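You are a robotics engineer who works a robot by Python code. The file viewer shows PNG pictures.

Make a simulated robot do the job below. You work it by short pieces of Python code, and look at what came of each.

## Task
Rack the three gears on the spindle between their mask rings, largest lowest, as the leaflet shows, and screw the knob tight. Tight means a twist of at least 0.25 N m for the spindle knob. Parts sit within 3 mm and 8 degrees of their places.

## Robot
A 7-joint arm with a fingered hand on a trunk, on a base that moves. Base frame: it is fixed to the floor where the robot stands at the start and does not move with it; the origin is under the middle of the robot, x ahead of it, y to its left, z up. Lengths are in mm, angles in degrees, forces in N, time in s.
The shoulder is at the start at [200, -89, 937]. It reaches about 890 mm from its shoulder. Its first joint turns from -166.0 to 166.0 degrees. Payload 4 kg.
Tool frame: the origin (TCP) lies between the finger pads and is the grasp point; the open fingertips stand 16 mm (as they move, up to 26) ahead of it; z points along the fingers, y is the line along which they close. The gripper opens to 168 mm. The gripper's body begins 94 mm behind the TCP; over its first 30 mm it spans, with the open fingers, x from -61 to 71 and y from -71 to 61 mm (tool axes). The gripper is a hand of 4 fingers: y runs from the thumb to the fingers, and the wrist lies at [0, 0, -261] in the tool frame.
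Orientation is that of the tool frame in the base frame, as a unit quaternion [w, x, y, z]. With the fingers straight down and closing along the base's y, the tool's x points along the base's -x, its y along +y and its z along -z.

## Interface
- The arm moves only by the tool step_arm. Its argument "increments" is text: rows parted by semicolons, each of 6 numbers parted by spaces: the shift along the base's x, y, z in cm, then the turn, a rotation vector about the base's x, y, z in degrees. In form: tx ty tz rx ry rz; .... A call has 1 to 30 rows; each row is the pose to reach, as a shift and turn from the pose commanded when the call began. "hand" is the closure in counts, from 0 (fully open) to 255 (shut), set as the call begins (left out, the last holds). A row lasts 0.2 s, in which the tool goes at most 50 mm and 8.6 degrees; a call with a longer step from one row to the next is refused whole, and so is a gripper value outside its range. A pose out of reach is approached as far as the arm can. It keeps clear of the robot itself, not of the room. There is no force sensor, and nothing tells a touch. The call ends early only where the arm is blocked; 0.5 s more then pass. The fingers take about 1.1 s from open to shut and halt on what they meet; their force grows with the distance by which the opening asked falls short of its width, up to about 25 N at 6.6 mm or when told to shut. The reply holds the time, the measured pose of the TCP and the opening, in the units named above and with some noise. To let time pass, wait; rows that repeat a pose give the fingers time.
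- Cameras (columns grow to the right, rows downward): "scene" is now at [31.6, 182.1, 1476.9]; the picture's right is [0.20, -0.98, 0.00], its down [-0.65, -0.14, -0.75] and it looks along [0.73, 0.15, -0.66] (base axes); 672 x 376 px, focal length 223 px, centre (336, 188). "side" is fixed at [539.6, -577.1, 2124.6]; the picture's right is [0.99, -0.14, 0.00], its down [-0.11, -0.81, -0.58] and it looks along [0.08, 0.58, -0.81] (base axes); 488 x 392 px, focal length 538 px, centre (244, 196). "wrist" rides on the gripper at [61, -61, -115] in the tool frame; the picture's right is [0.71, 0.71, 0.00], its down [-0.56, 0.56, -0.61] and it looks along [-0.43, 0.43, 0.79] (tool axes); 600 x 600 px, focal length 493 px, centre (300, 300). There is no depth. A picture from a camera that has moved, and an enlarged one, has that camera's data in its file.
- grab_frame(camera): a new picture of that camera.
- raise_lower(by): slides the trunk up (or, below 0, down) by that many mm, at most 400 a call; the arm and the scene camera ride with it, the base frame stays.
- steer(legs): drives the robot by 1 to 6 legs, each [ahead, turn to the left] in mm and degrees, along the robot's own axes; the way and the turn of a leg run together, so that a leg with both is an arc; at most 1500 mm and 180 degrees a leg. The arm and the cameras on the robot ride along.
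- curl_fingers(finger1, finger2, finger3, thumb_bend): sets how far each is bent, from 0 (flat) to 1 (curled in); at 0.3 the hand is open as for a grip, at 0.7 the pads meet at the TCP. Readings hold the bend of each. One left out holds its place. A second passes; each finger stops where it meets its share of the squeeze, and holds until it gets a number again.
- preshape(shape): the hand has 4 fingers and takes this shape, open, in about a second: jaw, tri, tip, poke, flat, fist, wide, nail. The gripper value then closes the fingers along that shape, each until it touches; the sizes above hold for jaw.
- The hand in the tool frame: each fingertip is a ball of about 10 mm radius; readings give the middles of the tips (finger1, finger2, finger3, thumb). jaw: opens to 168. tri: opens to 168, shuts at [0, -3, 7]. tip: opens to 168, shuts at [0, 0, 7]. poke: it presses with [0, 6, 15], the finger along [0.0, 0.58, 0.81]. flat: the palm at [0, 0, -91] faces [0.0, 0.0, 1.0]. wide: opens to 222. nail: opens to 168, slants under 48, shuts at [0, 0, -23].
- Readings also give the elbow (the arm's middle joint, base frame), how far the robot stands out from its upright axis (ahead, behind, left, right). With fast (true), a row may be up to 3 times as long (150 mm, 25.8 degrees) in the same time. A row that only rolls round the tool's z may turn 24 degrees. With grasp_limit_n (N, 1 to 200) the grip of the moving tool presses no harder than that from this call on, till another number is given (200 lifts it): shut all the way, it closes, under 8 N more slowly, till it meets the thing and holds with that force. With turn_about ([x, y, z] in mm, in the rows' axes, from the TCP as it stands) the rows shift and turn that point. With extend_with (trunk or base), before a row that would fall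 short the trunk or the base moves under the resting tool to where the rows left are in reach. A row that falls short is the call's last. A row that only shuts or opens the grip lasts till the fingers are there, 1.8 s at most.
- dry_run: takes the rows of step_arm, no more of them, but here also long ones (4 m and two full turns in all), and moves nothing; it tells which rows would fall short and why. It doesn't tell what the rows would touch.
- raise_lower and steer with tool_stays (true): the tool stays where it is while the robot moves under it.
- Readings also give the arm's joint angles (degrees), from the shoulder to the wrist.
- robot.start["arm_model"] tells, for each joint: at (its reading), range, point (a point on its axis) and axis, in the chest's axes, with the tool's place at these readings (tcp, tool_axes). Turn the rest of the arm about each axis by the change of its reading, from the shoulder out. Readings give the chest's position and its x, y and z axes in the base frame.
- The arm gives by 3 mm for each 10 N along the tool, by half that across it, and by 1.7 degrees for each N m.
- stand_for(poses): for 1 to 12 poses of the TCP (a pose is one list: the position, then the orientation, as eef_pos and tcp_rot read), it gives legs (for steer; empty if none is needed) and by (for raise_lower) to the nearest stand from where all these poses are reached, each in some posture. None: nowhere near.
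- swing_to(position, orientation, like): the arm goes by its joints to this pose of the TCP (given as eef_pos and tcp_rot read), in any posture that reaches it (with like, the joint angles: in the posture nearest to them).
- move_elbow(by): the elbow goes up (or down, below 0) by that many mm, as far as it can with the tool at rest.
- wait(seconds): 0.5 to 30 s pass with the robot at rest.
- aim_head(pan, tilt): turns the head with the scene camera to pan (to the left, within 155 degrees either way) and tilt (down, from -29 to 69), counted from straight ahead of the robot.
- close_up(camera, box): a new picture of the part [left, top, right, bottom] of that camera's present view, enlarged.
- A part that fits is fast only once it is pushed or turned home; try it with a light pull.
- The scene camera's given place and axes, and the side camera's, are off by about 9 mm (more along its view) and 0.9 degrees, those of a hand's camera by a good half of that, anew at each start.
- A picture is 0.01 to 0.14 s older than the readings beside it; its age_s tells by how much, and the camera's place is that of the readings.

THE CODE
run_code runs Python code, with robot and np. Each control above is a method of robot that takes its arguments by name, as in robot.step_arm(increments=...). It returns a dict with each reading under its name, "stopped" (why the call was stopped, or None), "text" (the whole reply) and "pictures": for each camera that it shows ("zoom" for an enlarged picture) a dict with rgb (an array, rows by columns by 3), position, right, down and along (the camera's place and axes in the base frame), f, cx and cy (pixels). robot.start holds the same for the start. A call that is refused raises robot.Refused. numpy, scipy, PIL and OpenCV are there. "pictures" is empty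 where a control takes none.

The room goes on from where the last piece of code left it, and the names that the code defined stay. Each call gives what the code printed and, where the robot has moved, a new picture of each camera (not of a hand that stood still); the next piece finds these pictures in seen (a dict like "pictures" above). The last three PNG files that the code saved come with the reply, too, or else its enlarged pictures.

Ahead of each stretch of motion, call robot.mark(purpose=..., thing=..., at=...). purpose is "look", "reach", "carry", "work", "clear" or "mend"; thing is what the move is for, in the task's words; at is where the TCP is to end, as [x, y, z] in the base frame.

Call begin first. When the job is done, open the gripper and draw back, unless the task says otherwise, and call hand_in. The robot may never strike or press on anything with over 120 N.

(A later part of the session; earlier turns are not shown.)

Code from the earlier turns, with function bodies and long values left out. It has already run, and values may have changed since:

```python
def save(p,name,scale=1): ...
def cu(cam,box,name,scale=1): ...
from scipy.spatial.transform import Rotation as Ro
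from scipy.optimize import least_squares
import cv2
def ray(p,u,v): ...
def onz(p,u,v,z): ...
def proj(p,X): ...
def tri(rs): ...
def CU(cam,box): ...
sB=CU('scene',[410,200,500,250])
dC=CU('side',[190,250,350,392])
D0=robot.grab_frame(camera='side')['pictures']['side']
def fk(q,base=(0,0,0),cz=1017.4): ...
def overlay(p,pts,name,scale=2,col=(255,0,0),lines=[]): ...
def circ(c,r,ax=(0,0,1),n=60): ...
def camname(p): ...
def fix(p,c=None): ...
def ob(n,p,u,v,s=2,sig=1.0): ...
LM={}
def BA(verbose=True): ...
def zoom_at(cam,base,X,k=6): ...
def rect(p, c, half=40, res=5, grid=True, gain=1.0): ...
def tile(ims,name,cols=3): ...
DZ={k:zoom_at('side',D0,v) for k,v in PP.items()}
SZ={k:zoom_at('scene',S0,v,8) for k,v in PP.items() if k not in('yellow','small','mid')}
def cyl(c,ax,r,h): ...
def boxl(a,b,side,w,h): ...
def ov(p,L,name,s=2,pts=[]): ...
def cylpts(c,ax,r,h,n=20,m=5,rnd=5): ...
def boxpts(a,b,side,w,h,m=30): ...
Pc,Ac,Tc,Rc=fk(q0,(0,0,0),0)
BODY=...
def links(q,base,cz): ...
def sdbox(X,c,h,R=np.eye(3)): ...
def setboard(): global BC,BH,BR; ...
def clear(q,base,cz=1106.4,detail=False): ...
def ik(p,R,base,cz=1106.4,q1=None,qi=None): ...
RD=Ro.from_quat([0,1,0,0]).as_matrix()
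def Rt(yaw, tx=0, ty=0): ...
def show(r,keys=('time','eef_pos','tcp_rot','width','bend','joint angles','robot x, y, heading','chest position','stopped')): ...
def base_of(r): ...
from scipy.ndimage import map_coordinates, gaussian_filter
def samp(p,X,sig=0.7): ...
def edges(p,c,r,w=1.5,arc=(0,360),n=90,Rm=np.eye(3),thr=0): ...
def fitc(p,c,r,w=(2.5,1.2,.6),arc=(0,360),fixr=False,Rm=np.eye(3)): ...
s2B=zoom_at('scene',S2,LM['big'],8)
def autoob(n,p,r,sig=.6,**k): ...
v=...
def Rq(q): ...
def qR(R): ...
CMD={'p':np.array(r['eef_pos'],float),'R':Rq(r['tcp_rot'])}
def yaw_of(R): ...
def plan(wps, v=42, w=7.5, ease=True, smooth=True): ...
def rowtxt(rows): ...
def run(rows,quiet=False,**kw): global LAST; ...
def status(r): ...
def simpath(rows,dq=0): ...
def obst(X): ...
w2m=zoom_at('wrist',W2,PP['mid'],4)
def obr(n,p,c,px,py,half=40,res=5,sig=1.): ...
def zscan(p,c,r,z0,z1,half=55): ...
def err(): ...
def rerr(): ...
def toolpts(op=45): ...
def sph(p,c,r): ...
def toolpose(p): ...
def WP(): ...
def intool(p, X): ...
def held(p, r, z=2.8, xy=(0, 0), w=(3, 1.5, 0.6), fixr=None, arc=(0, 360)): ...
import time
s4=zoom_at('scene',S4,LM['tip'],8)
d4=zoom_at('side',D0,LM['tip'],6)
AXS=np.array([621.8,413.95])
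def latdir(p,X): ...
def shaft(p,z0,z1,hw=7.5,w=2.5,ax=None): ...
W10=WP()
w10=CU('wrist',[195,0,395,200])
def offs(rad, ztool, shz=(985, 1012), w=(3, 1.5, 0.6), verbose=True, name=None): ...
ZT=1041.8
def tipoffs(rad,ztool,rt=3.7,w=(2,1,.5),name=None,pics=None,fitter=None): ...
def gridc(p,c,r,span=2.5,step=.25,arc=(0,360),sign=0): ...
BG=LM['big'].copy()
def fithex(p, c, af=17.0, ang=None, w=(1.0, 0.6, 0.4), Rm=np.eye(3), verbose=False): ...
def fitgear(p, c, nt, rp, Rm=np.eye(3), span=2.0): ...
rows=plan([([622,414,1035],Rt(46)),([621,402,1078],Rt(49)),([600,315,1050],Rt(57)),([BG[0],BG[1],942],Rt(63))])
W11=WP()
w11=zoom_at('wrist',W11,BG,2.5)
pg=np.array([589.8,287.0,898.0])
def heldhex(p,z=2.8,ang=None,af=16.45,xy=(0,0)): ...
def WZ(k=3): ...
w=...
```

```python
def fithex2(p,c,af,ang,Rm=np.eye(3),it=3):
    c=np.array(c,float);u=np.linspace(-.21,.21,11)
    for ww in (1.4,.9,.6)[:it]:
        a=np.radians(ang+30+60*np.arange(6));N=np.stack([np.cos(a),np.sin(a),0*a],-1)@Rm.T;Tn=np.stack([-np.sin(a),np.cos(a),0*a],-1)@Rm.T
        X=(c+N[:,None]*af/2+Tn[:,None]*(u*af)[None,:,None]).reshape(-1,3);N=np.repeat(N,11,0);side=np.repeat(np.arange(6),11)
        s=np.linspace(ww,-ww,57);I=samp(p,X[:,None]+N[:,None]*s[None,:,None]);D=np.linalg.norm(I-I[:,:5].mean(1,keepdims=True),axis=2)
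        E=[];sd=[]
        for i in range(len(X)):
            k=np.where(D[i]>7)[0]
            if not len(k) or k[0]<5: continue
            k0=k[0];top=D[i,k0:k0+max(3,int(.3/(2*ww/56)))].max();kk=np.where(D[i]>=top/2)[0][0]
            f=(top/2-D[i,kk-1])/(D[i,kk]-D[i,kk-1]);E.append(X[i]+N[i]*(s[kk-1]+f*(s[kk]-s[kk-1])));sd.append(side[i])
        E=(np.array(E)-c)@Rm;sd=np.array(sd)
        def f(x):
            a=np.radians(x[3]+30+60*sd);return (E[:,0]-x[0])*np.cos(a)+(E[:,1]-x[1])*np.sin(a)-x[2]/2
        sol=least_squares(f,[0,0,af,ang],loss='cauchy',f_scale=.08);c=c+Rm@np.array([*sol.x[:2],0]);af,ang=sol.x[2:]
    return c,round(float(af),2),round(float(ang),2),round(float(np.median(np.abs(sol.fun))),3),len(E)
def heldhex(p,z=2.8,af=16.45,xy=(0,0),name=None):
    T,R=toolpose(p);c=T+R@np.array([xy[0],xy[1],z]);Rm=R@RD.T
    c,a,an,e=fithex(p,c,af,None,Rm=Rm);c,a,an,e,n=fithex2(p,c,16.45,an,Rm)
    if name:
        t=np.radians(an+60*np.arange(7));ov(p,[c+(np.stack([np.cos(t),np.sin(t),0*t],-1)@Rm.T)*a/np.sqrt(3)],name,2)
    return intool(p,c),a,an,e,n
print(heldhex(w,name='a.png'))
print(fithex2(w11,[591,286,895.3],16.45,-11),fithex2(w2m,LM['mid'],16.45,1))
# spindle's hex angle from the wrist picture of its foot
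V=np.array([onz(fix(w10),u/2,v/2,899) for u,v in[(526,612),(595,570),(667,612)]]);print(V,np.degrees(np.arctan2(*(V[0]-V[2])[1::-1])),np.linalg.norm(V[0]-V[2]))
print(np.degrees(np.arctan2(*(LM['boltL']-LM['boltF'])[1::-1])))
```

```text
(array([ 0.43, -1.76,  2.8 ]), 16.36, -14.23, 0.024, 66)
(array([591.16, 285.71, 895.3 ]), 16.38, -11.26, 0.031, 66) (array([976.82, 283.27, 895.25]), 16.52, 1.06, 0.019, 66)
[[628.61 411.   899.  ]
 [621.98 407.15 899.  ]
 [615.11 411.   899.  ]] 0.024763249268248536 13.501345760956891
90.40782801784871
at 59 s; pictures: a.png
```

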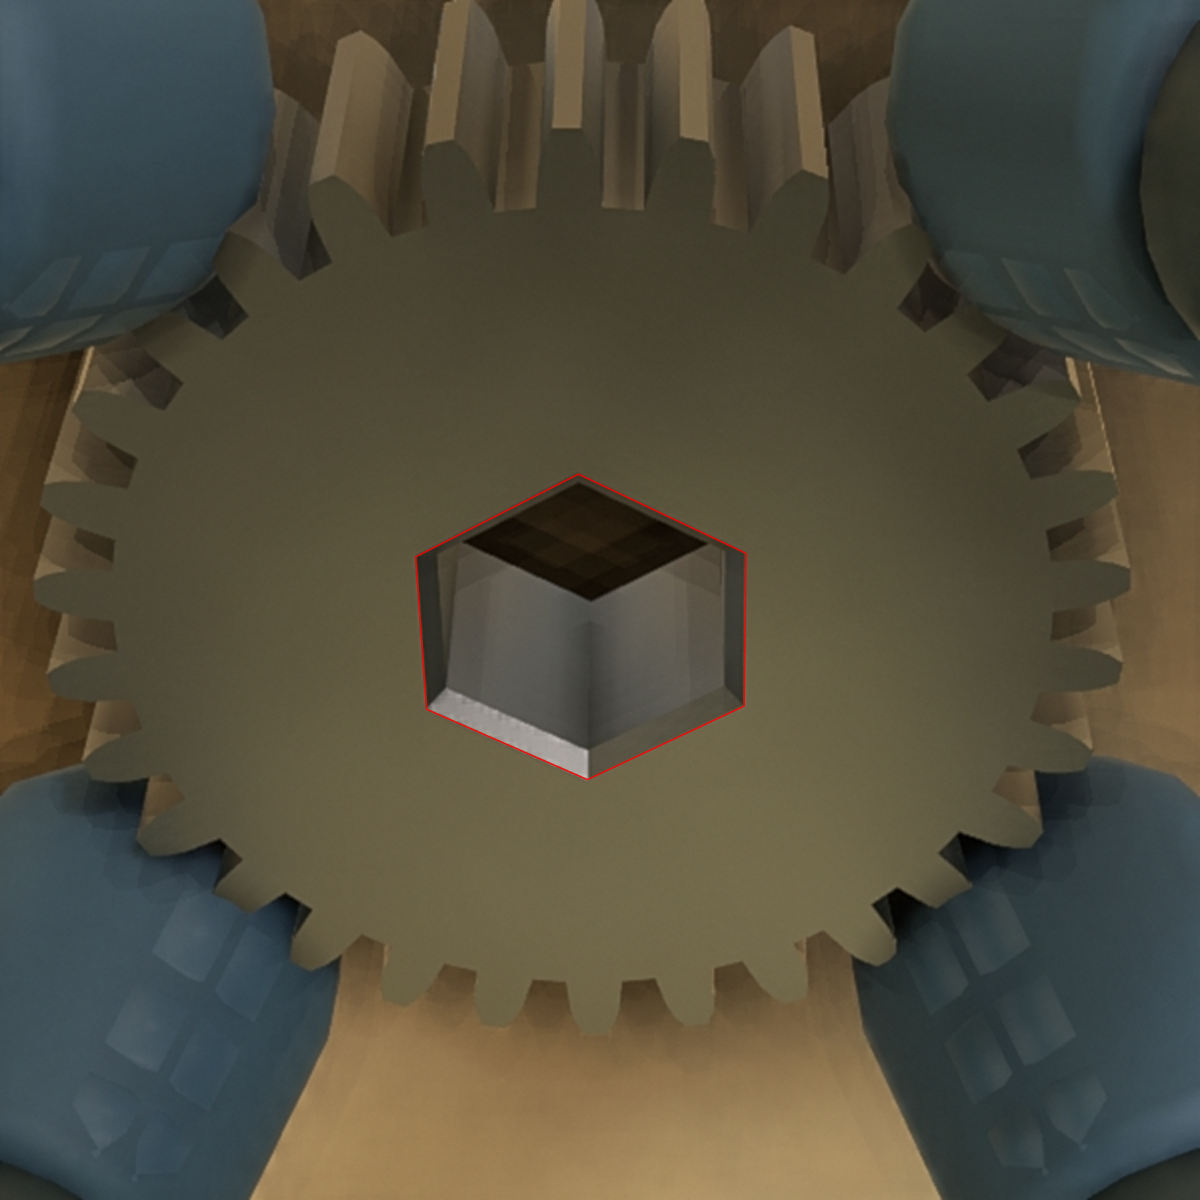

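```python
robot.mark(purpose='carry',thing='largest gear',at=[621,414,955])
x,y=621.4,414.3; Rg=Rt(44.4)
rows=plan([([594,293,990],Rt(58)),([604,335,1066],Rt(51)),([618,400,1082],Rt(45.5)),([x,y,1076],Rg)],v=34)+[(np.array([x,y,z]),Rg) for z in (1069,1061,1053,1046)]
r=run(rows)
def tipoffs(kind,ztool,rad=None,name='a.png',rt=3.9,ang=30):
    W=WP();S=robot.grab_frame(camera='scene')['pictures']['scene'];X=np.array([*AXS,ZT])
    pics=[zoom_at('wrist',W,X,3),zoom_at('scene',S,X,8),zoom_at('side',D0,X,6)]
    T,R=toolpose(pics[0]);ra=[];rb=[];ims=[];lats=[];N=[]
    for p in pics:
        c0=np.array([T[0],T[1],T[2]-ztool])
        if kind=='hex':
            c=gridhex(p,c0,ang);c,rr,an,e,n=fithex2(p,c,16.45,ang);t_=np.radians(an+60*np.arange(7));outl=c+np.stack([np.cos(t_),np.sin(t_),0*t_],-1)*rr/np.sqrt(3)
        else:
            c=gridc(p,c0,rad,3,.5);c,rr,e,m=fitc(p,c,rad,w=(.8,.5));an=0;outl=circ(c,rr)
        t=gridc(p,X,rt,2.5,.25);t,r2,e2,_=fitc(p,t,rt,w=(.45,.35))
        o=np.array(fix(p)['position']);ra.append((o,(c-o)/np.linalg.norm(c-o)));rb.append((o,(t-o)/np.linalg.norm(t-o)))
        print(camname(p),'part',c,round(rr,2),an,round(e,2),'tip',t,round(r2,2),round(e2,2),'lat',round((c-t)[:2]@latdir(p,AXS),2))
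        im=rect(p,X,25,8,False,1.5)
        for Ls in (outl,circ(t,r2)):
            cp=o+(Ls-o)*((ZT-o[2])/(Ls[:,2]-o[2]))[:,None]
            cv2.polylines(im,[(np.stack([200-(cp[:,1]-AXS[1])*8,200-(cp[:,0]-AXS[0])*8],1)*16-8).astype(np.int32)],False,(255,0,0),1,cv2.LINE_AA,4)
        ims.append(im)
    tile(ims,name);a=tri(ra)[0]-tri(rb)[0];print('offset',a);return a,pics
def gridhex(p,c,ang,af=16.45,span=3,step=.4):
    a=np.radians(ang+30+60*np.arange(6));N=np.stack([np.cos(a),np.sin(a),0*a],-1);Tn=np.stack([-np.sin(a),np.cos(a),0*a],-1)
    X=(N[:,None]*af/2+Tn[:,None]*(np.linspace(-.2,.2,5)*af)[None,:,None]).reshape(-1,3);N=np.repeat(N,5,0);g=np.arange(-span,span+.01,step)
    G=np.stack(np.broadcast_arrays(g[:,None],g[None,:],0*g[:,None]),-1).reshape(-1,3)+np.array(c,float)
    A_=samp(p,G[:,None]+X+N*.45);B_=samp(p,G[:,None]+X-N*.45);C_=samp(p,G[:,None]+X+N*1.2)
    sc=np.nanmean(np.sqrt(np.linalg.norm(A_-B_,axis=2))-np.sqrt(np.linalg.norm(A_-C_,axis=2)),1);return G[np.nanargmax(sc)]
o,pics=tipoffs('hex',3.2)
```

```text
t 62.4 pos [621.0, 413.8, 1045.4] err [-0.4 -0.5 -0.6] roterr [ 0.09 -0.21  0.16] w 52.4 bend [0.58, 0.58, 0.58, 0.57] q [107.9, -103.8, -7.6, 117.5, 0.2, 70.0, -92.2] cz 1105.7 
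 tips [[33.0, 0.0, 7.4], [-0.1, 34.4, 7.0], [-35.1, -0.2, 6.0], [0.1, -35.6, 6.7]] [(22.7, (6, 'spindle')), (113.8, (6, 'board')), (116.3, (6, 'prop'))]
wrist part [ 621.97  413.74 1043.51] 16.4 30.3 0.02 tip [ 621.38  413.48 1041.8 ] 3.94 0.02 lat -0.58
scene part [ 622.25  414.66 1043.51] 17.22 30.02 0.05 tip [ 621.98  414.04 1041.8 ] 3.98 0.06 lat 0.59
side part [ 622.7   414.55 1043.51] 17.06 30.38 0.07 tip [ 622.12  414.46 1041.8 ] 4.05 0.06 lat -0.57
offset [0.63 0.63 1.19]
at 62 s; pictures: scene, wrist, side, a.png
```

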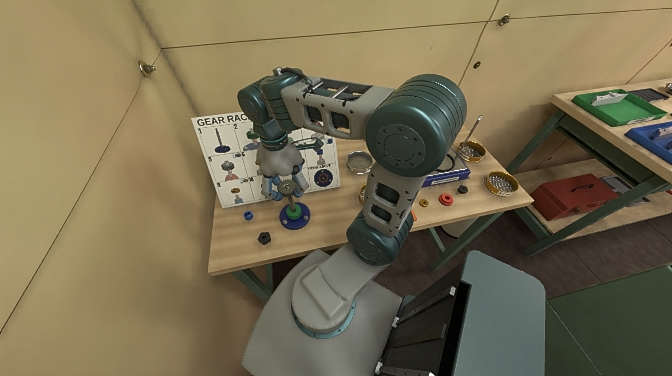

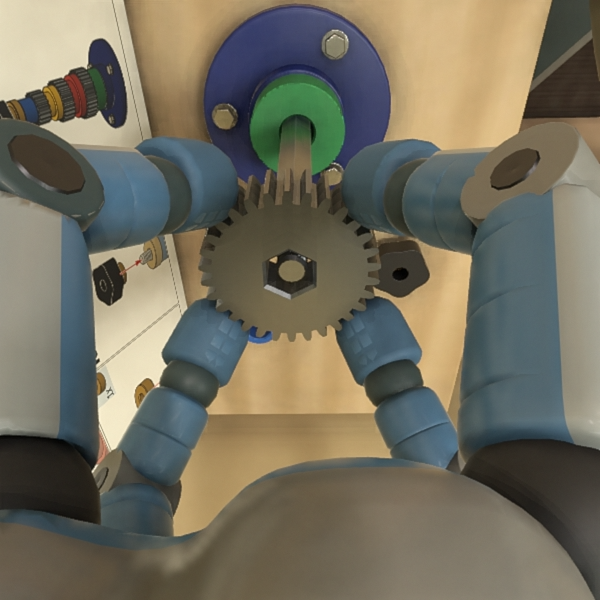

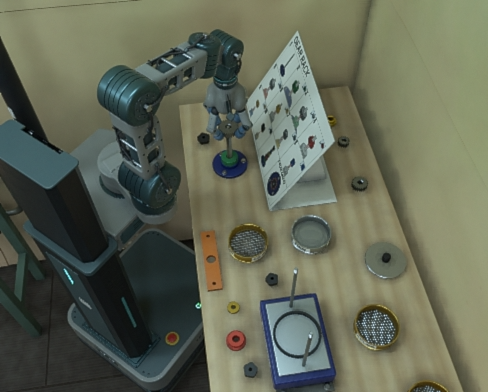

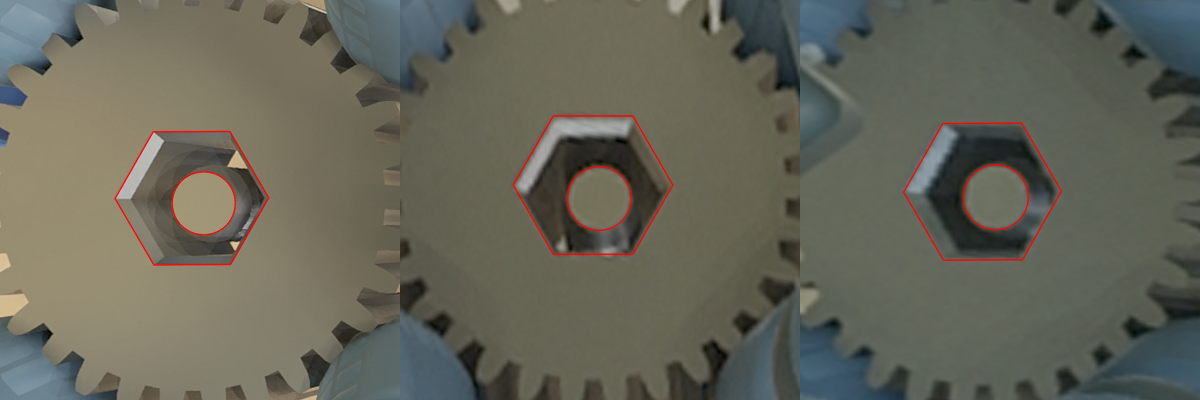

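```python
x,y=CMD['p'][:2]-o[:2]
r=run([(np.array([x,y,z]),Rg) for z in (1043.5,1041,1038,1035,1031)])
w=WZ(); save(w,'a.png'); T,R=toolpose(w); print(T)
```

```text
t 63.7 pos [620.4, 413.8, 1030.3] err [-0.37  0.13 -0.7 ] roterr [-0.11 -0.04  0.16] w 52.4 bend [0.58, 0.58, 0.58, 0.57] q [108.1, -103.8, -6.9, 119.9, 0.2, 66.9, -92.3] cz 1105.7 
 tips [[33.0, 0.0, 7.4], [-0.1, 34.4, 7.0], [-35.1, -0.2, 6.0], [0.1, -35.6, 6.7]] [(23.5, (6, 'spindle')), (106.6, (6, 'board')), (109.1, (6, 'prop'))]
[ 621.2   415.58 1029.75]
at 64 s; pictures: scene, wrist, side, a.png
```

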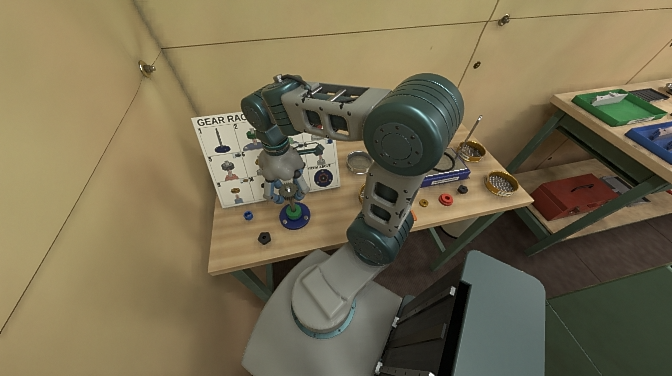

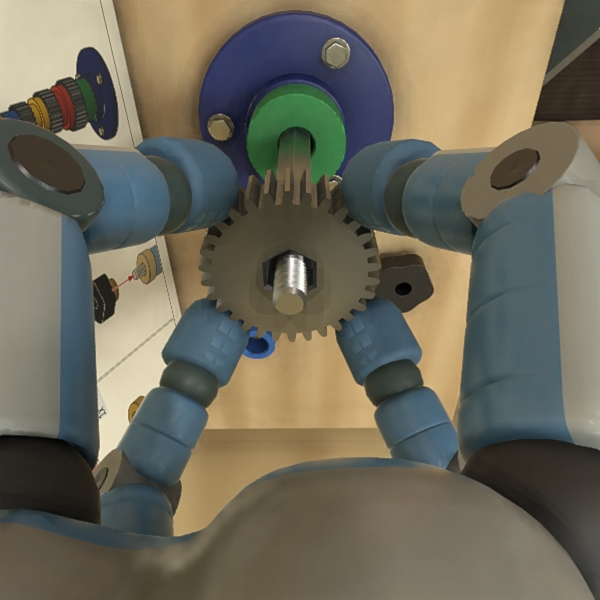

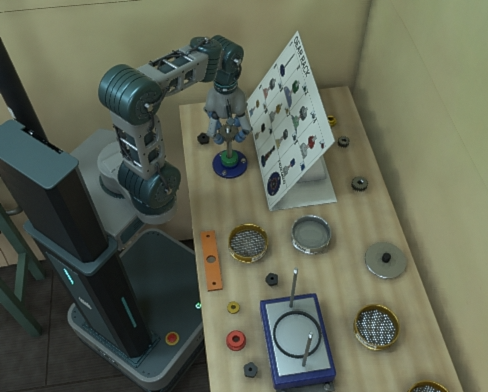

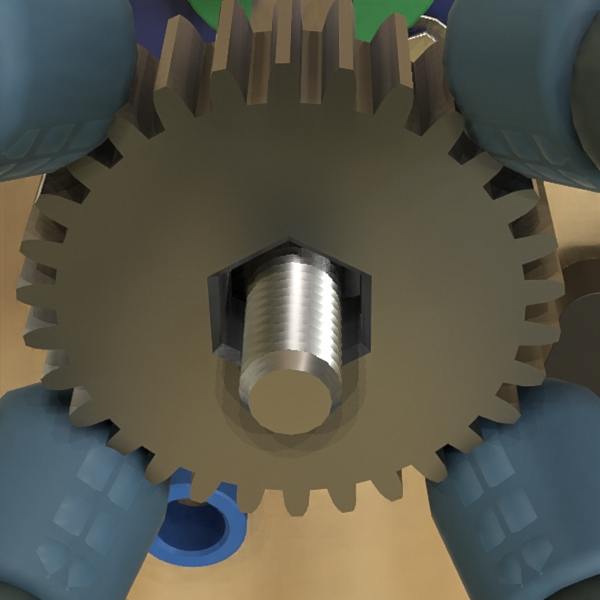

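```python
r=run(plan([([x,y,955],Rg)],v=20))
robot.mark(purpose='clear',thing='largest gear',at=[621,414,1075])
r=run([(CMD['p'],CMD['R'])],hand=160)
print('corner',tri([ray(fix(dC),513/2,745/2),ray(fix(sB),1305/2,143/2)]))
dS=CU('side',[215,280,300,392]); save(dS,'a.png',2)
S=robot.grab_frame(camera='scene')['pictures']['scene']; s=CU('scene',[385,140,485,215]); save(s,'b.png',2)
```

```text
t 65.2 pos [620.2, 414.5, 955.6] err [-0.57  0.83  0.6 ] roterr [-0.11 -0.04  0.01] w 52.5 bend [0.58, 0.58, 0.58, 0.57] q [107.3, -103.2, -0.2, 129.1, 0.1, 51.2, -92.1] cz 1105.7 
 tips [[33.0, 0.0, 7.4], [-0.1, 34.4, 7.0], [-35.1, -0.2, 6.0], [0.1, -35.6, 6.7]] [(22.8, (6, 'spindle')), (69.5, (6, 'board')), (72.0, (6, 'prop'))]
t 66.1 pos [620.2, 414.5, 955.5] err [-0.57  0.83  0.5 ] roterr [-0.11 -0.04  0.01] w 61.4 bend [0.55, 0.55, 0.55, 0.55] q [107.3, -103.2, -0.2, 129.1, 0.1, 51.1, -92.1] cz 1105.7 
 tips [[39.9, 0.0, 6.6], [0.9, 39.7, 6.6], [-40.0, -0.8, 7.2], [0.1, -39.3, 5.6]] [(22.8, (6, 'spindle')), (69.3, (6, 'board')), (71.8, (6, 'prop'))]
corner (array([ 638.1 , -242.88,  927.21]), [2.5, 2.5])
at 66 s; pictures: scene, wrist, side, a.png, b.png
```

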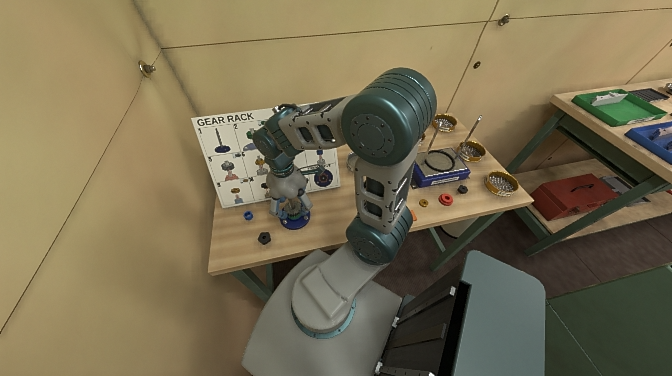

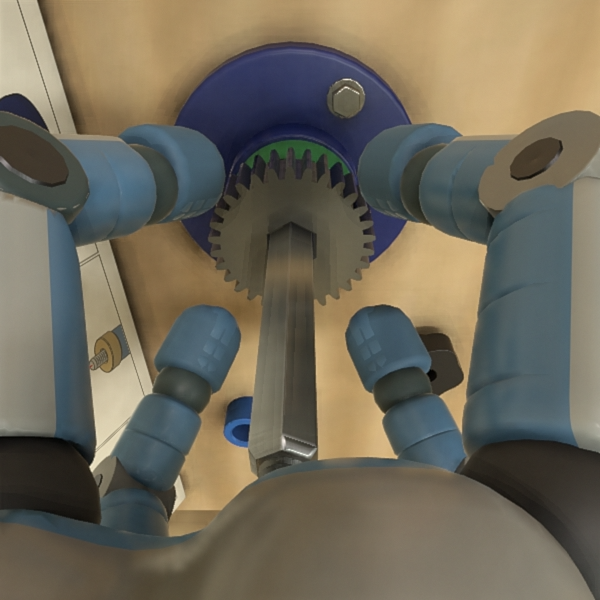

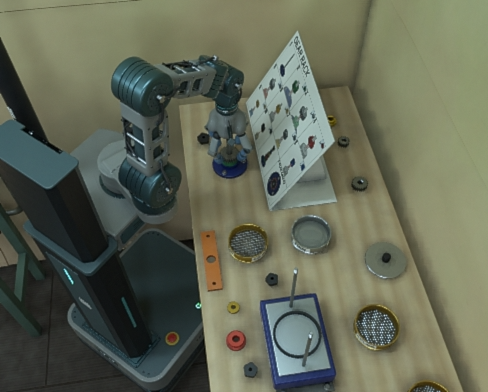

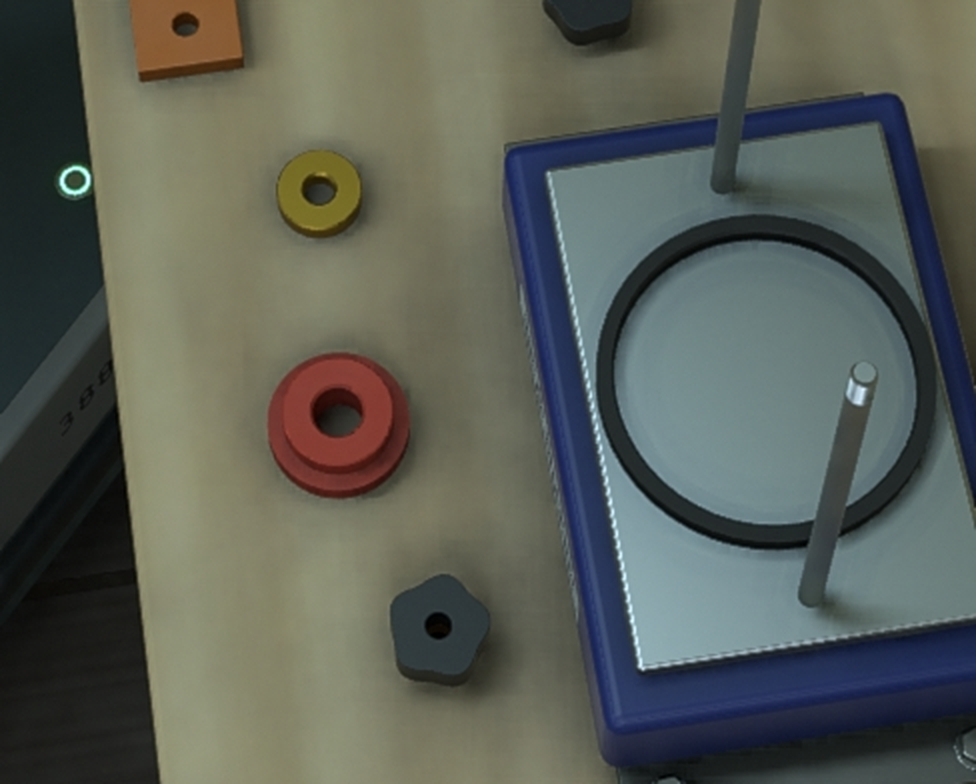

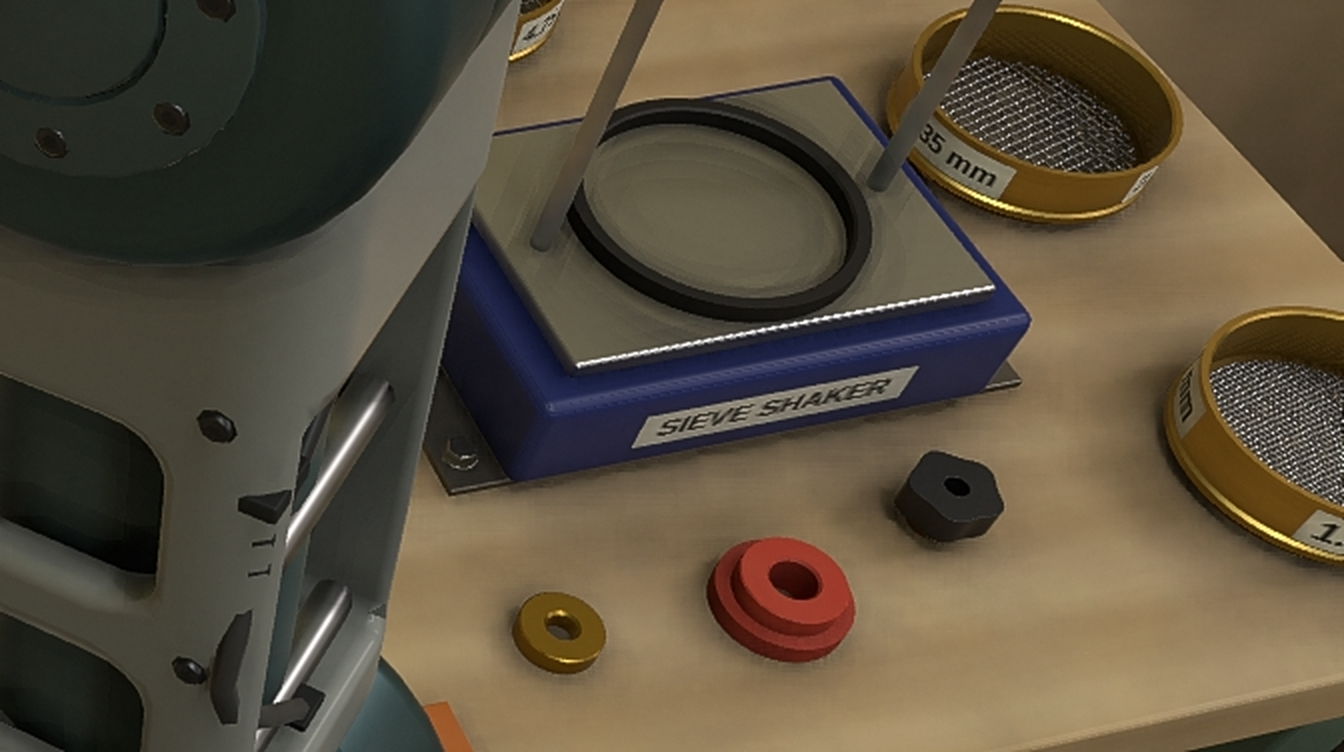

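```python
s5=s
for p in (s5,dS):
    c,rr,e,m=fitc(p,LM['red'],18.4,w=(2,1,.5));print(camname(p),c,rr,zscan(p,c,23.75,872,900))
    c,rr,e,m=fitc(p,LM['washer'],14.8,w=(1.5,1,.5));print('washer',c,rr,zscan(p,c,14.9,872,892))
_ob1=obst
def obst(X):
    o=_ob1(X);o['shaker']=np.minimum(sdbox(X,np.array([705,-143,902]),np.array([69,104,25])),sdbox(X,np.array([705,-143,930]),np.array([59,88,10])));return o
BODY[6]=toolpts(42)@Rc.T+Tc
RDp=LM['red'].copy()
rows=plan([([621,414,1035],Rt(44)),([621,400,1078],Rt(41)),([600,250,1060],Rt(12)),([575,20,1000],Rt(-28)),([568.5,-100,955],Rt(-43)),([RDp[0],RDp[1],935],Rt(-45))])
simpath(rows,10); print(robot.dry_run(increments=rowtxt(rows))['text'])
```

```text
scene [ 567.87 -118.43  897.27] 18.464552266077426 [(880.3, 40), (888.5, 25), (895.1, 14)]
washer [572.58 -34.72 888.17] 14.938505170176613 [(873.5, 6), (874.0, 6), (874.4, 6), (880.4, 36), (887.9, 32), (889.9, 13)]
side [ 568.04 -119.06  897.27] 18.355908470901323 [(872.3, 3), (872.7, 3), (873.7, 3), (874.5, 3), (874.8, 3), (875.4, 3), (876.0, 3), (880.9, 17), (888.5, 12)]
washer [572.48 -35.01 888.17] 14.912183074040826 [(872.2, 4), (872.6, 4), (873.8, 4), (874.5, 4), (875.0, 4), (880.1, 17), (883.6, 4), (887.9, 20), (888.9, 15)]
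[620.87 413.87 977.37] [102. -98.  -6. 131.  -0.  56. -91.] 0.0 [(20.6, (6, 'spindle')), (81.6, (6, 'board'))]
[ 620.99  414.   1018.05] [102. -98. -10. 126.  -0.  64. -91.] 0.0 [(20.6, (6, 'spindle')), (101.6, (6, 'board'))]
[ 621.    410.41 1058.4 ] [102. -98. -12. 119.  -0.  73. -90.] 0.0 [(20.3, (6, 'spindle')), (121.1, (6, 'board'))]
[ 620.5   390.69 1077.66] [107. -99. -13. 116.  -0.  77. -89.] 0.0 [(24.7, (6, 'spindle')), (129.5, (6, 'board'))]
[ 616.37  358.27 1074.71] [ 114. -100.  -13.  117.   -0.   76.  -88.] 0.0 [(24.2, (6, 'spindle')), (129.1, (6, 'board'))]
[ 610.16  318.51 1069.89] [ 123. -101.  -13.  118.   -0.   75.  -89.] 0.0 [(46.5, (6, 'spindle')), (130.3, (6, 'board'))]
[ 603.96  278.69 1064.37] [130. -99. -13. 119.  -0.  74. -91.] 0.0 [(78.4, (6, 'spindle')), (131.8, (6, 'board'))]
[ 598.63  238.98 1058.16] [135. -96. -12. 119.  -0.  73. -92.] 0.0 [(106.3, (6, 'spindle')), (132.7, (6, 'board'))]
[ 593.7   199.37 1050.33] [139. -92. -11. 120.  -0.  71. -94.] 0.0 [(133.9, (6, 'spindle')), (135.7, (6, 'prop'))]
[ 588.91  160.08 1040.98] [142. -86.  -9. 120.  -0.  69. -96.] 0.0 [(147.2, (6, 'prop')), (152.2, (6, 'board'))]
[ 584.4   121.03 1030.49] [142. -78.  -7. 120.  -0.  67. -97.] 0.0 [(152.3, (6, 'shaker')), (157.7, (6, 'rod'))]
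[ 580.3    82.18 1019.18] [142. -70.  -4. 120.  -0.  65. -98.] 0.0 [(123.6, (6, 'rod')), (124.7, (6, 'shaker'))]
[ 576.78   43.42 1007.33] [140. -61.  -1. 119.  -0.  62. -98.] 0.0 [(86.2, (6, 'rod')), (89.5, (6, 'shaker'))]
[573.96   4.66 995.34] [138. -52.   3. 117.  -0.  60. -99.] 0.0 [(59.1, (6, 'rod')), (60.1, (6, 'shaker'))]
[571.56 -34.26 983.73] [ 134.  -42.    7.  114.   -0.   59. -101.] 0.0 [(42.9, (6, 'shaker')), (52.5, (6, 'rod'))]
[569.58 -72.4  969.79] [ 130.  -32.   13.  110.   -0.   58. -103.] 0.0 [(37.5, (6, 'shaker')), (65.3, (6, 'rod'))]
[ 568.29 -107.06  948.98] [ 126.  -22.   19.  106.   -0.   55. -103.] 0.0 [(28.4, (6, 'shaker')), (67.0, (6, 'rod'))]
[ 568.01 -118.87  935.  ] [ 124.  -19.   22.  104.   -0.   54. -103.] 0.0 [(27.6, (6, 'shaker')), (64.8, (6, 'rod'))]
every row is in reach
fingertips at the last pose, as now bent (base frame): [[539.0, -90.0, 928.0], [596.0, -90.0, 928.0], [596.0, -146.0, 928.0], [539.0, -147.0, 929.0]]
at 66 s; pictures: scene, wrist, side
```

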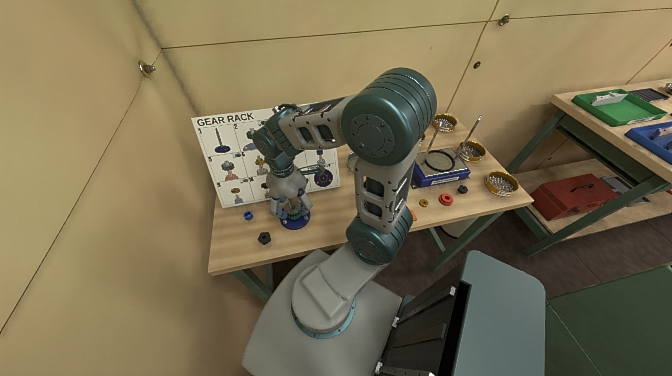

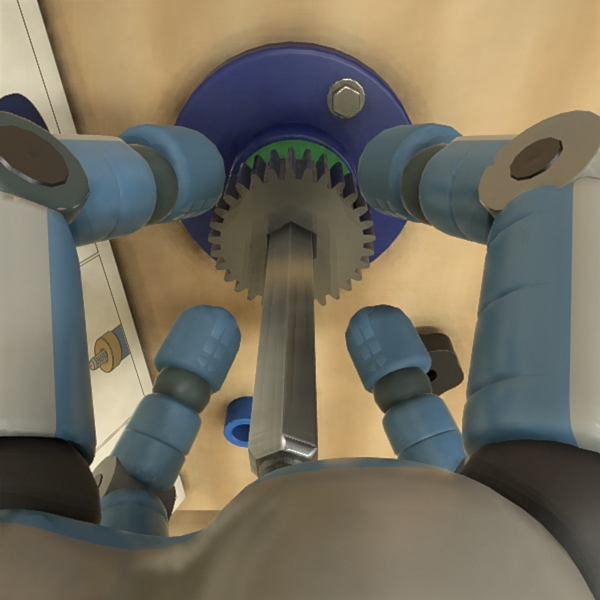

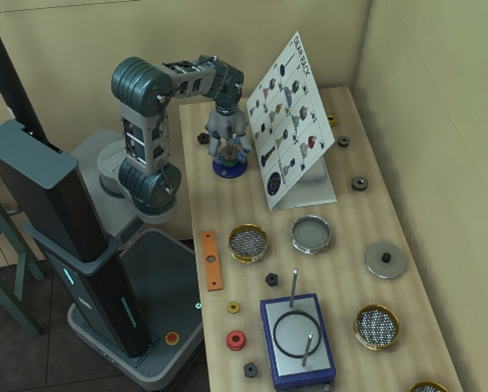

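```python
robot.mark(purpose='reach',thing='red mask ring',at=[568,-119,898])
r=run(rows)
W12=WP(); c,rr,e,m=fitc(W12,RDp,18.4,w=(3,1.5,.6)); print(c,rr,e,intool(W12,c),toolpose(W12)[0])
```

```text
t 71.0 pos [568.8, -117.5, 934.6] err [ 0.79  1.37 -0.4 ] roterr [0.   0.   0.08] w 62.3 bend [0.55, 0.55, 0.55, 0.55] q [132.1, -30.2, 23.1, 102.3, 0.1, 54.5, -100.4] cz 1105.7 
 tips [[40.7, 0.7, 6.4], [0.2, 40.9, 7.3], [-40.0, -0.8, 7.2], [0.1, -39.3, 5.6]] [(27.6, (6, 'shaker')), (65.0, (6, 'rod')), (105.8, (4, 'rod'))]
[ 567.95 -118.63  897.27] 18.32860772096665 0.08409226591141594 [-1.3  -2.45 37.89] [ 568.82 -115.96  935.15]
at 71 s; pictures: scene, wrist, side
```

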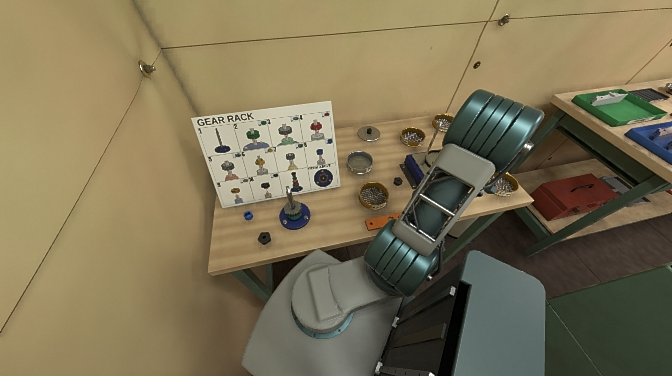

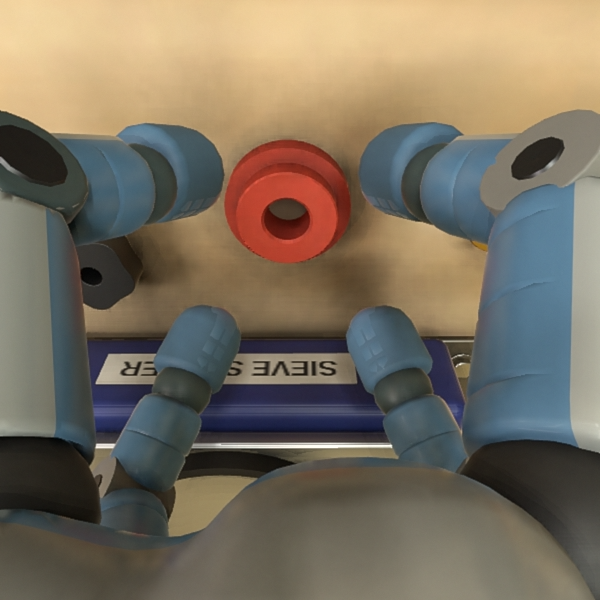

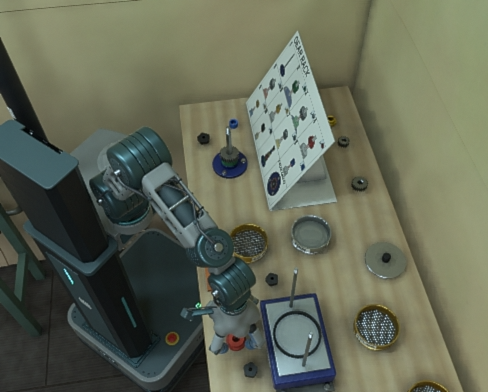

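```python
GC=np.array([0.7,-0.8])
def centre_on(p,c):
    d=intool(p,c)[:2]-GC; return CMD['p'][:2]+(CMD['R']@np.array([d[0],d[1],0]))[:2]
xy=centre_on(W12,c)
r=run(plan([([*xy,897.3],CMD['R'])],v=20))
r=run([(CMD['p'],CMD['R'])],hand=255,grasp_limit_n=5)
w=WZ(); print(held(w,18.4,fixr=18.4,w=(2,1,.5)))
r=run([(CMD['p']+[0,0,5],CMD['R']),(CMD['p']+[0,0,12],CMD['R'])])
for i in range(2):
    w=WZ(); print(held(w,18.4,fixr=18.4,w=(2,1,.5))); time.sleep(0.5)
save(w,'a.png')
```

```text
t 72.0 pos [568.5, -120.6, 897.1] err [ 0.24  0.85 -0.2 ] roterr [0.15 0.06 0.08] w 62.3 bend [0.55, 0.55, 0.55, 0.55] q [131.8, -29.4, 27.9, 103.4, 0.1, 48.8, -100.8] cz 1105.7 
 tips [[40.7, 0.7, 6.4], [0.2, 40.9, 7.3], [-40.0, -0.8, 7.2], [0.1, -39.3, 5.6]] [(14.7, (6, 'shaker')), (65.5, (6, 'rod')), (97.5, (4, 'rod'))]
t 73.4 pos [568.5, -120.2, 896.9] err [ 0.24  1.25 -0.4 ] roterr [0.   0.   0.08] w 44.8 bend [0.6, 0.61, 0.6, 0.59] q [131.8, -29.5, 27.8, 103.5, 0.1, 48.7, -100.8] cz 1105.7 
 tips [[29.5, 0.2, 5.7], [-0.1, 28.3, 6.1], [-30.0, 0.3, 6.0], [0.5, -31.0, 6.9]] [(14.2, (6, 'shaker')), (65.0, (6, 'rod')), (96.9, (4, 'rod'))]
(array([ 1.19, -2.71,  1.56]), 18.59, 0.05)
t 74.2 pos [568.8, -122.6, 908.7] err [ 0.54 -1.15 -0.6 ] roterr [0.   0.   0.08] w 44.6 bend [0.6, 0.61, 0.6, 0.59] q [131.5, -29.2, 26.5, 102.9, 0.1, 50.6, -100.8] cz 1105.7 
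 tips [[29.5, 0.2, 5.7], [-0.1, 28.3, 6.1], [-30.0, 0.3, 6.0], [0.5, -31.0, 6.9]] [(15.0, (6, 'shaker')), (64.0, (6, 'rod')), (98.1, (4, 'rod'))]
(array([ 1.07, -2.7 ,  1.81]), 18.55, 0.06)
(array([ 1.06, -2.69,  1.81]), 18.55, 0.06)
at 74 s; pictures: scene, wrist, side, a.png
```

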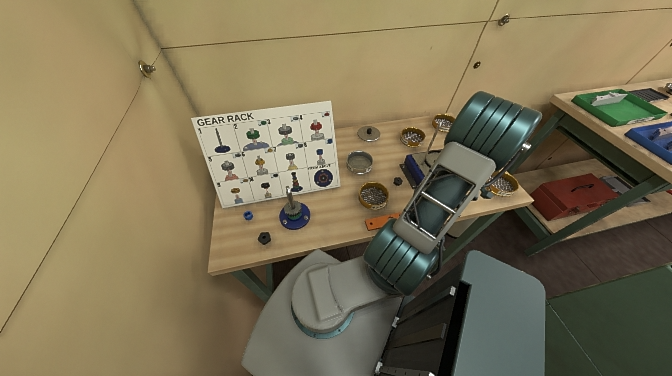

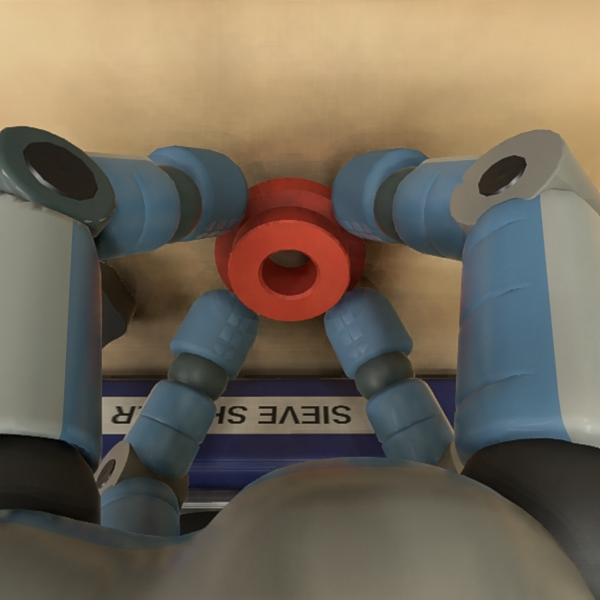

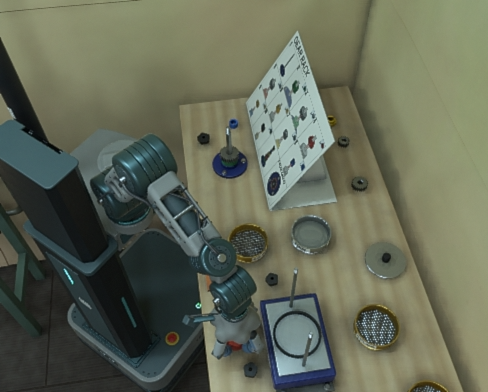

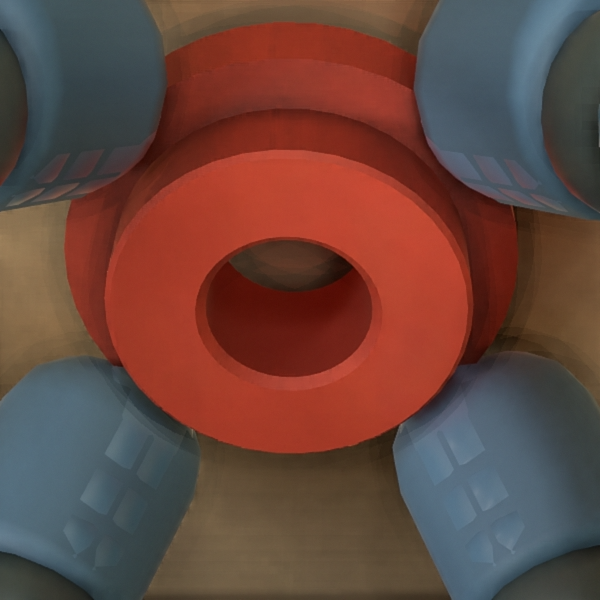

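```python
robot.mark(purpose='carry',thing='red mask ring',at=[621,414,954])
x,y=620.7,414.6; Rg=Rt(45)
rows=plan([([568,-112,960],Rt(-41)),([575,20,1020],Rt(-18)),([600,260,1072],Rt(25)),([618,395,1082],Rt(43)),([x,y,1076],Rg)],v=36)+[(np.array([x,y,z]),Rg) for z in (1068,1059,1051,1045)]
r=run(rows)
o,pics=tipoffs('ring',2.4,18.4)
```

```text
t 79.2 pos [621.4, 414.9, 1046.0] err [0.7 0.3 1. ] roterr [ 0.06  0.15 -0.08] w 5.3 bend [0.68, 0.69, 0.68, 0.68] q [84.0, -79.9, -22.8, 130.8, -0.8, 72.2, -91.6] cz 1105.7 
 tips [[12.1, -0.2, 6.8], [-0.2, 12.2, 6.6], [-13.4, 0.1, 6.9], [0.5, -14.0, 7.5]] [(19.2, (6, 'spindle')), (116.4, (6, 'board')), (118.9, (6, 'prop'))]
wrist part [ 624.24  411.86 1043.62] 18.63 0 0.19 tip [ 622.56  412.32 1041.8 ] 3.91 0.02 lat -1.69
scene part [ 622.52  412.17 1043.62] 18.3 0 0.22 tip [ 621.89  414.03 1041.8 ] 3.96 0.09 lat -1.91
side part [ 621.93  415.06 1043.62] 18.26 0 0.16 tip [ 622.   414.5 1041.8] 3.94 0.08 lat 0.12
offset [ 0.48 -1.41  3.05]
at 79 s; pictures: scene, wrist, side, a.png
```

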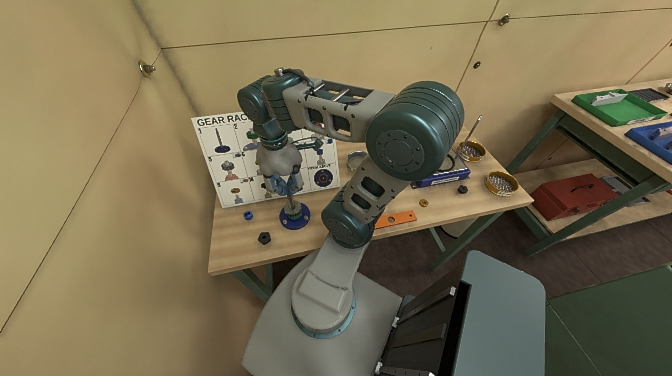

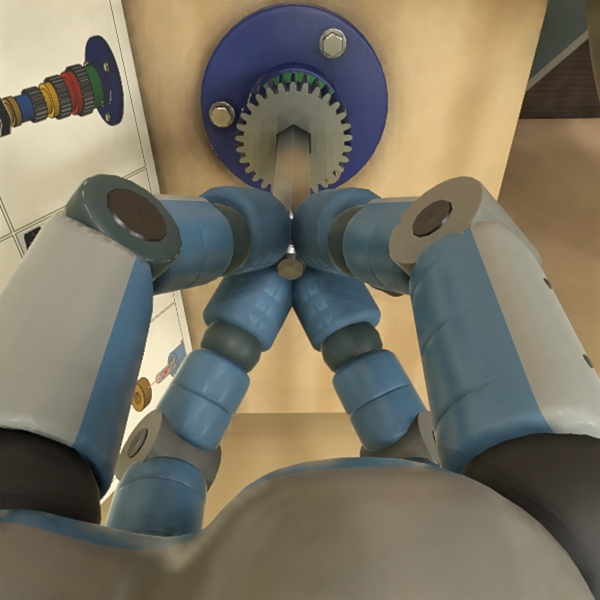

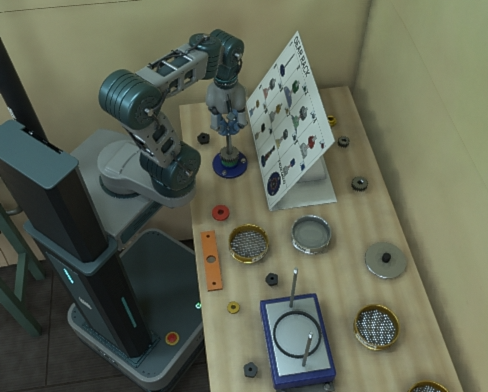

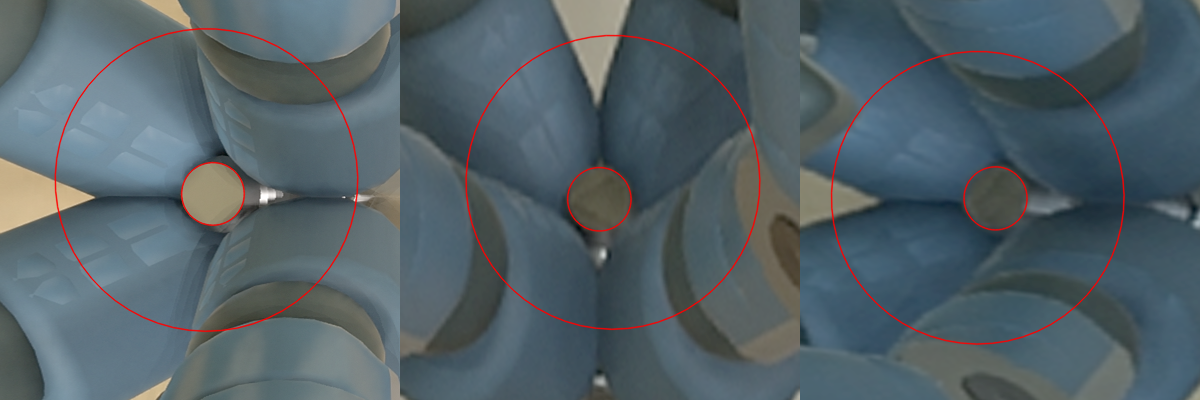

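```python
from scipy.spatial import ConvexHull
r2=onz(fix(D0),220.5,212,896); dT=zoom_at('side',D0,r2,6); save(dT,'a.png',2)
SIL=[(s4,2,135,[(417,458),(430,478),(480,496),(520,504),(555,499),(582,475),(595,440),(596,415)]),
(s4,2,225,[(735,375),(737,405),(750,432),(780,450),(815,455),(860,435),(895,400),(904,370)]),
(s4,2,45,[(415,210),(440,250),(470,275),(500,282),(505,100),(540,150),(568,188)]),
(d4,2,225,[(314,410),(322,432),(355,458),(390,464),(420,455),(440,432),(445,405)]),
(d4,2,315,[(546,385),(550,415),(575,437),(605,441),(640,428),(670,405),(677,380)]),
(W10,1,315,[(155,157),(175,150),(205,151),(232,160),(248,178),(252,200),(245,218),(225,233)]),
(W10,1,225,[(422,157),(405,150),(375,152),(350,162),(334,182),(331,203)]),
(W10,1,45,[(169,345),(180,320),(195,300),(212,292),(255,335),(243,360),(225,379)]),
(W10,1,135,[(415,345),(402,318),(388,297),(375,292),(331,335),(343,362),(360,378)])]
ringc=np.array([620.9,414.2,1069.8])
def padpts(x):
    rho,z,al,a,b,L,rt=x[:7];al=np.radians(al)
    prof=[(a+b*np.cos(t),-b*np.sin(t)) for t in np.linspace(0,np.pi/2,10)]+[(rt,L),(rt-2,L+2)]
    ph=np.linspace(0,2*np.pi,40,endpoint=False);ax=np.array([np.sin(al),0,np.cos(al)]);e1=np.array([np.cos(al),0,-np.sin(al)]);e2=np.array([0,1,0])
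    return np.vstack([np.array([rho,0,z])+ax*s+r_*(np.cos(ph)[:,None]*e1+np.sin(ph)[:,None]*e2) for r_,s in prof])
def padres(x,draw=None):
    Pp=padpts(x);out=[]
    for p,sc,az,U in SIL:
        k={id(s4):0,id(d4):1,id(W10):2}[id(p)];X=Pp@Ro.from_euler('z',az,degrees=True).as_matrix().T+ringc
        u=proj(fix(p),X)+x[7+2*k:9+2*k];H=ConvexHull(u);mm=np.linalg.norm(ringc-fix(p)['position'])/p['f']
        out+=list((np.array(U)/sc@H.equations[:,:2].T+H.equations[:,2]).max(1)*mm)
    return np.r_[out,x[7:]*.3]
sol=least_squares(padres,np.r_[34,-6,20,3,8,14,13,np.zeros(6)],diff_step=None,x_scale=1,loss='soft_l1',f_scale=.4);print(sol.x,np.std(sol.fun))
Pp=padpts(sol.x);print('lowest',Pp[:,2].min(),'innermost',Pp[Pp[:,0].argmin()])
import matplotlib;matplotlib.use('Agg');import matplotlib.pyplot as plt
H=ConvexHull(Pp[:,[0,2]]);v=np.r_[H.vertices,H.vertices[0]];plt.figure(figsize=(6,6));plt.plot(Pp[v,0],Pp[v,2]);plt.plot([0,23.75,23.75,0],[0,0,-17,-17]);plt.axis('equal');plt.grid();plt.savefig('b.png')
```

```text
[32.51 -7.62 32.19  6.89  5.11 17.2  12.02  2.12 -0.47 -0.34 -0.9  -2.32 -6.27] 0.4816734791381509
lowest -16.389612410035284 innermost [21.57  0.   -3.75]
Traceback (most recent call last):
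  File "code55", line 27, in <module>
    import matplotlib;matplotlib.use('Agg');import matplotlib.pyplot as plt
    ^^^^^^^^^^^^^^^^^
ModuleNotFoundError: No module named 'matplotlib'
at 79 s; pictures: a.png
```

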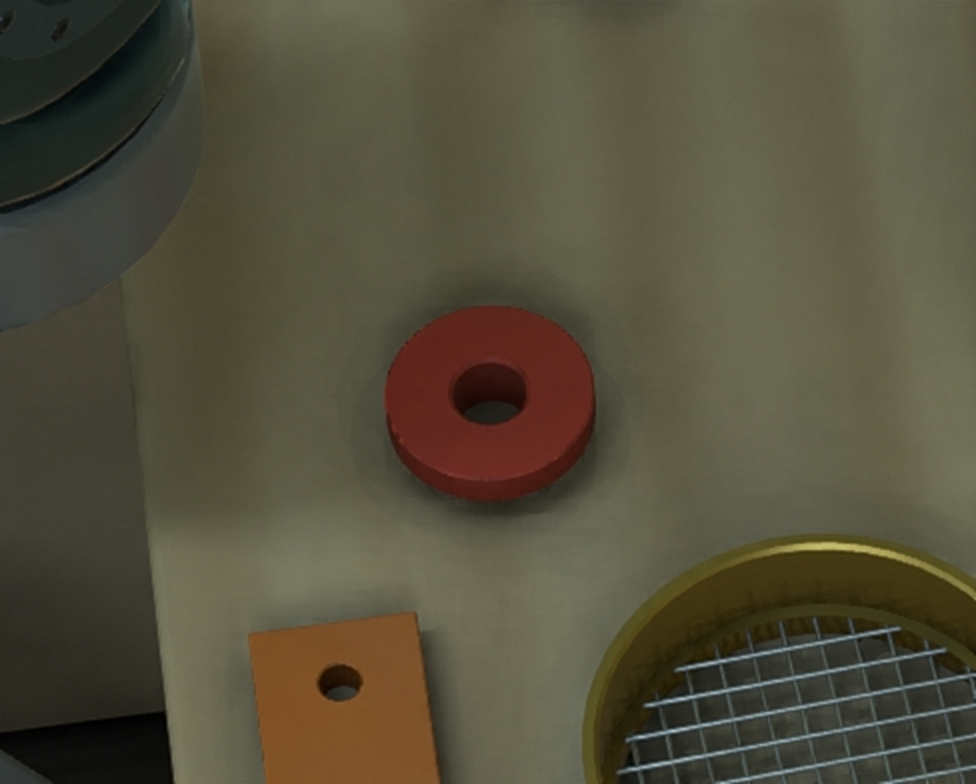

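```python
c=gridc(dT,r2,23.75,4,.5); r2,rr,e,m=fitc(dT,c,23.75,w=(1,.5)); print(r2,rr)
robot.mark(purpose='mend',thing='red mask ring',at=[float(r2[0]),float(r2[1]),899])
r=run([(CMD['p'],CMD['R'])],hand=215,quiet=True)
rows=plan([([621,410,1076],Rt(46)),([598,330,1072],Rt(60)),([r2[0]+4,r2[1]+8,1000],Rt(77)),([r2[0],r2[1],965],Rt(80))])
print(robot.dry_run(increments=rowtxt(rows))['text'])
r=run(rows,hand=100)
P,A,T,R=fk(r['joint angles'],*base_of(r)); print(P[1])
```

```text
[574.53 241.16 896.  ] 23.956581858986098
every row is in reach
fingertips at the last pose, as now bent (base frame): [[570.0, 219.0, 958.0], [551.0, 246.0, 958.0], [578.0, 265.0, 958.0], [596.0, 238.0, 958.0]]
t 83.0 pos [575.3, 242.2, 964.9] err [ 0.77  1.04 -0.1 ] roterr [ 0.16 -0.01  0.27] w 102.1 bend [0.46, 0.46, 0.46, 0.46] q [123.3, -85.7, -17.5, 144.1, -0.1, 53.3, -161.0] cz 1105.3 
 tips [[59.6, -0.7, 6.7], [1.1, 59.7, 7.1], [-59.5, -0.2, 6.6], [0.1, -59.1, 7.5]] [(85.1, (6, 'spindle')), (106.1, (6, 'board')), (108.6, (6, 'prop'))]
[ 371.42  207.88 1025.6 ]
at 83 s; pictures: scene, wrist, side
```

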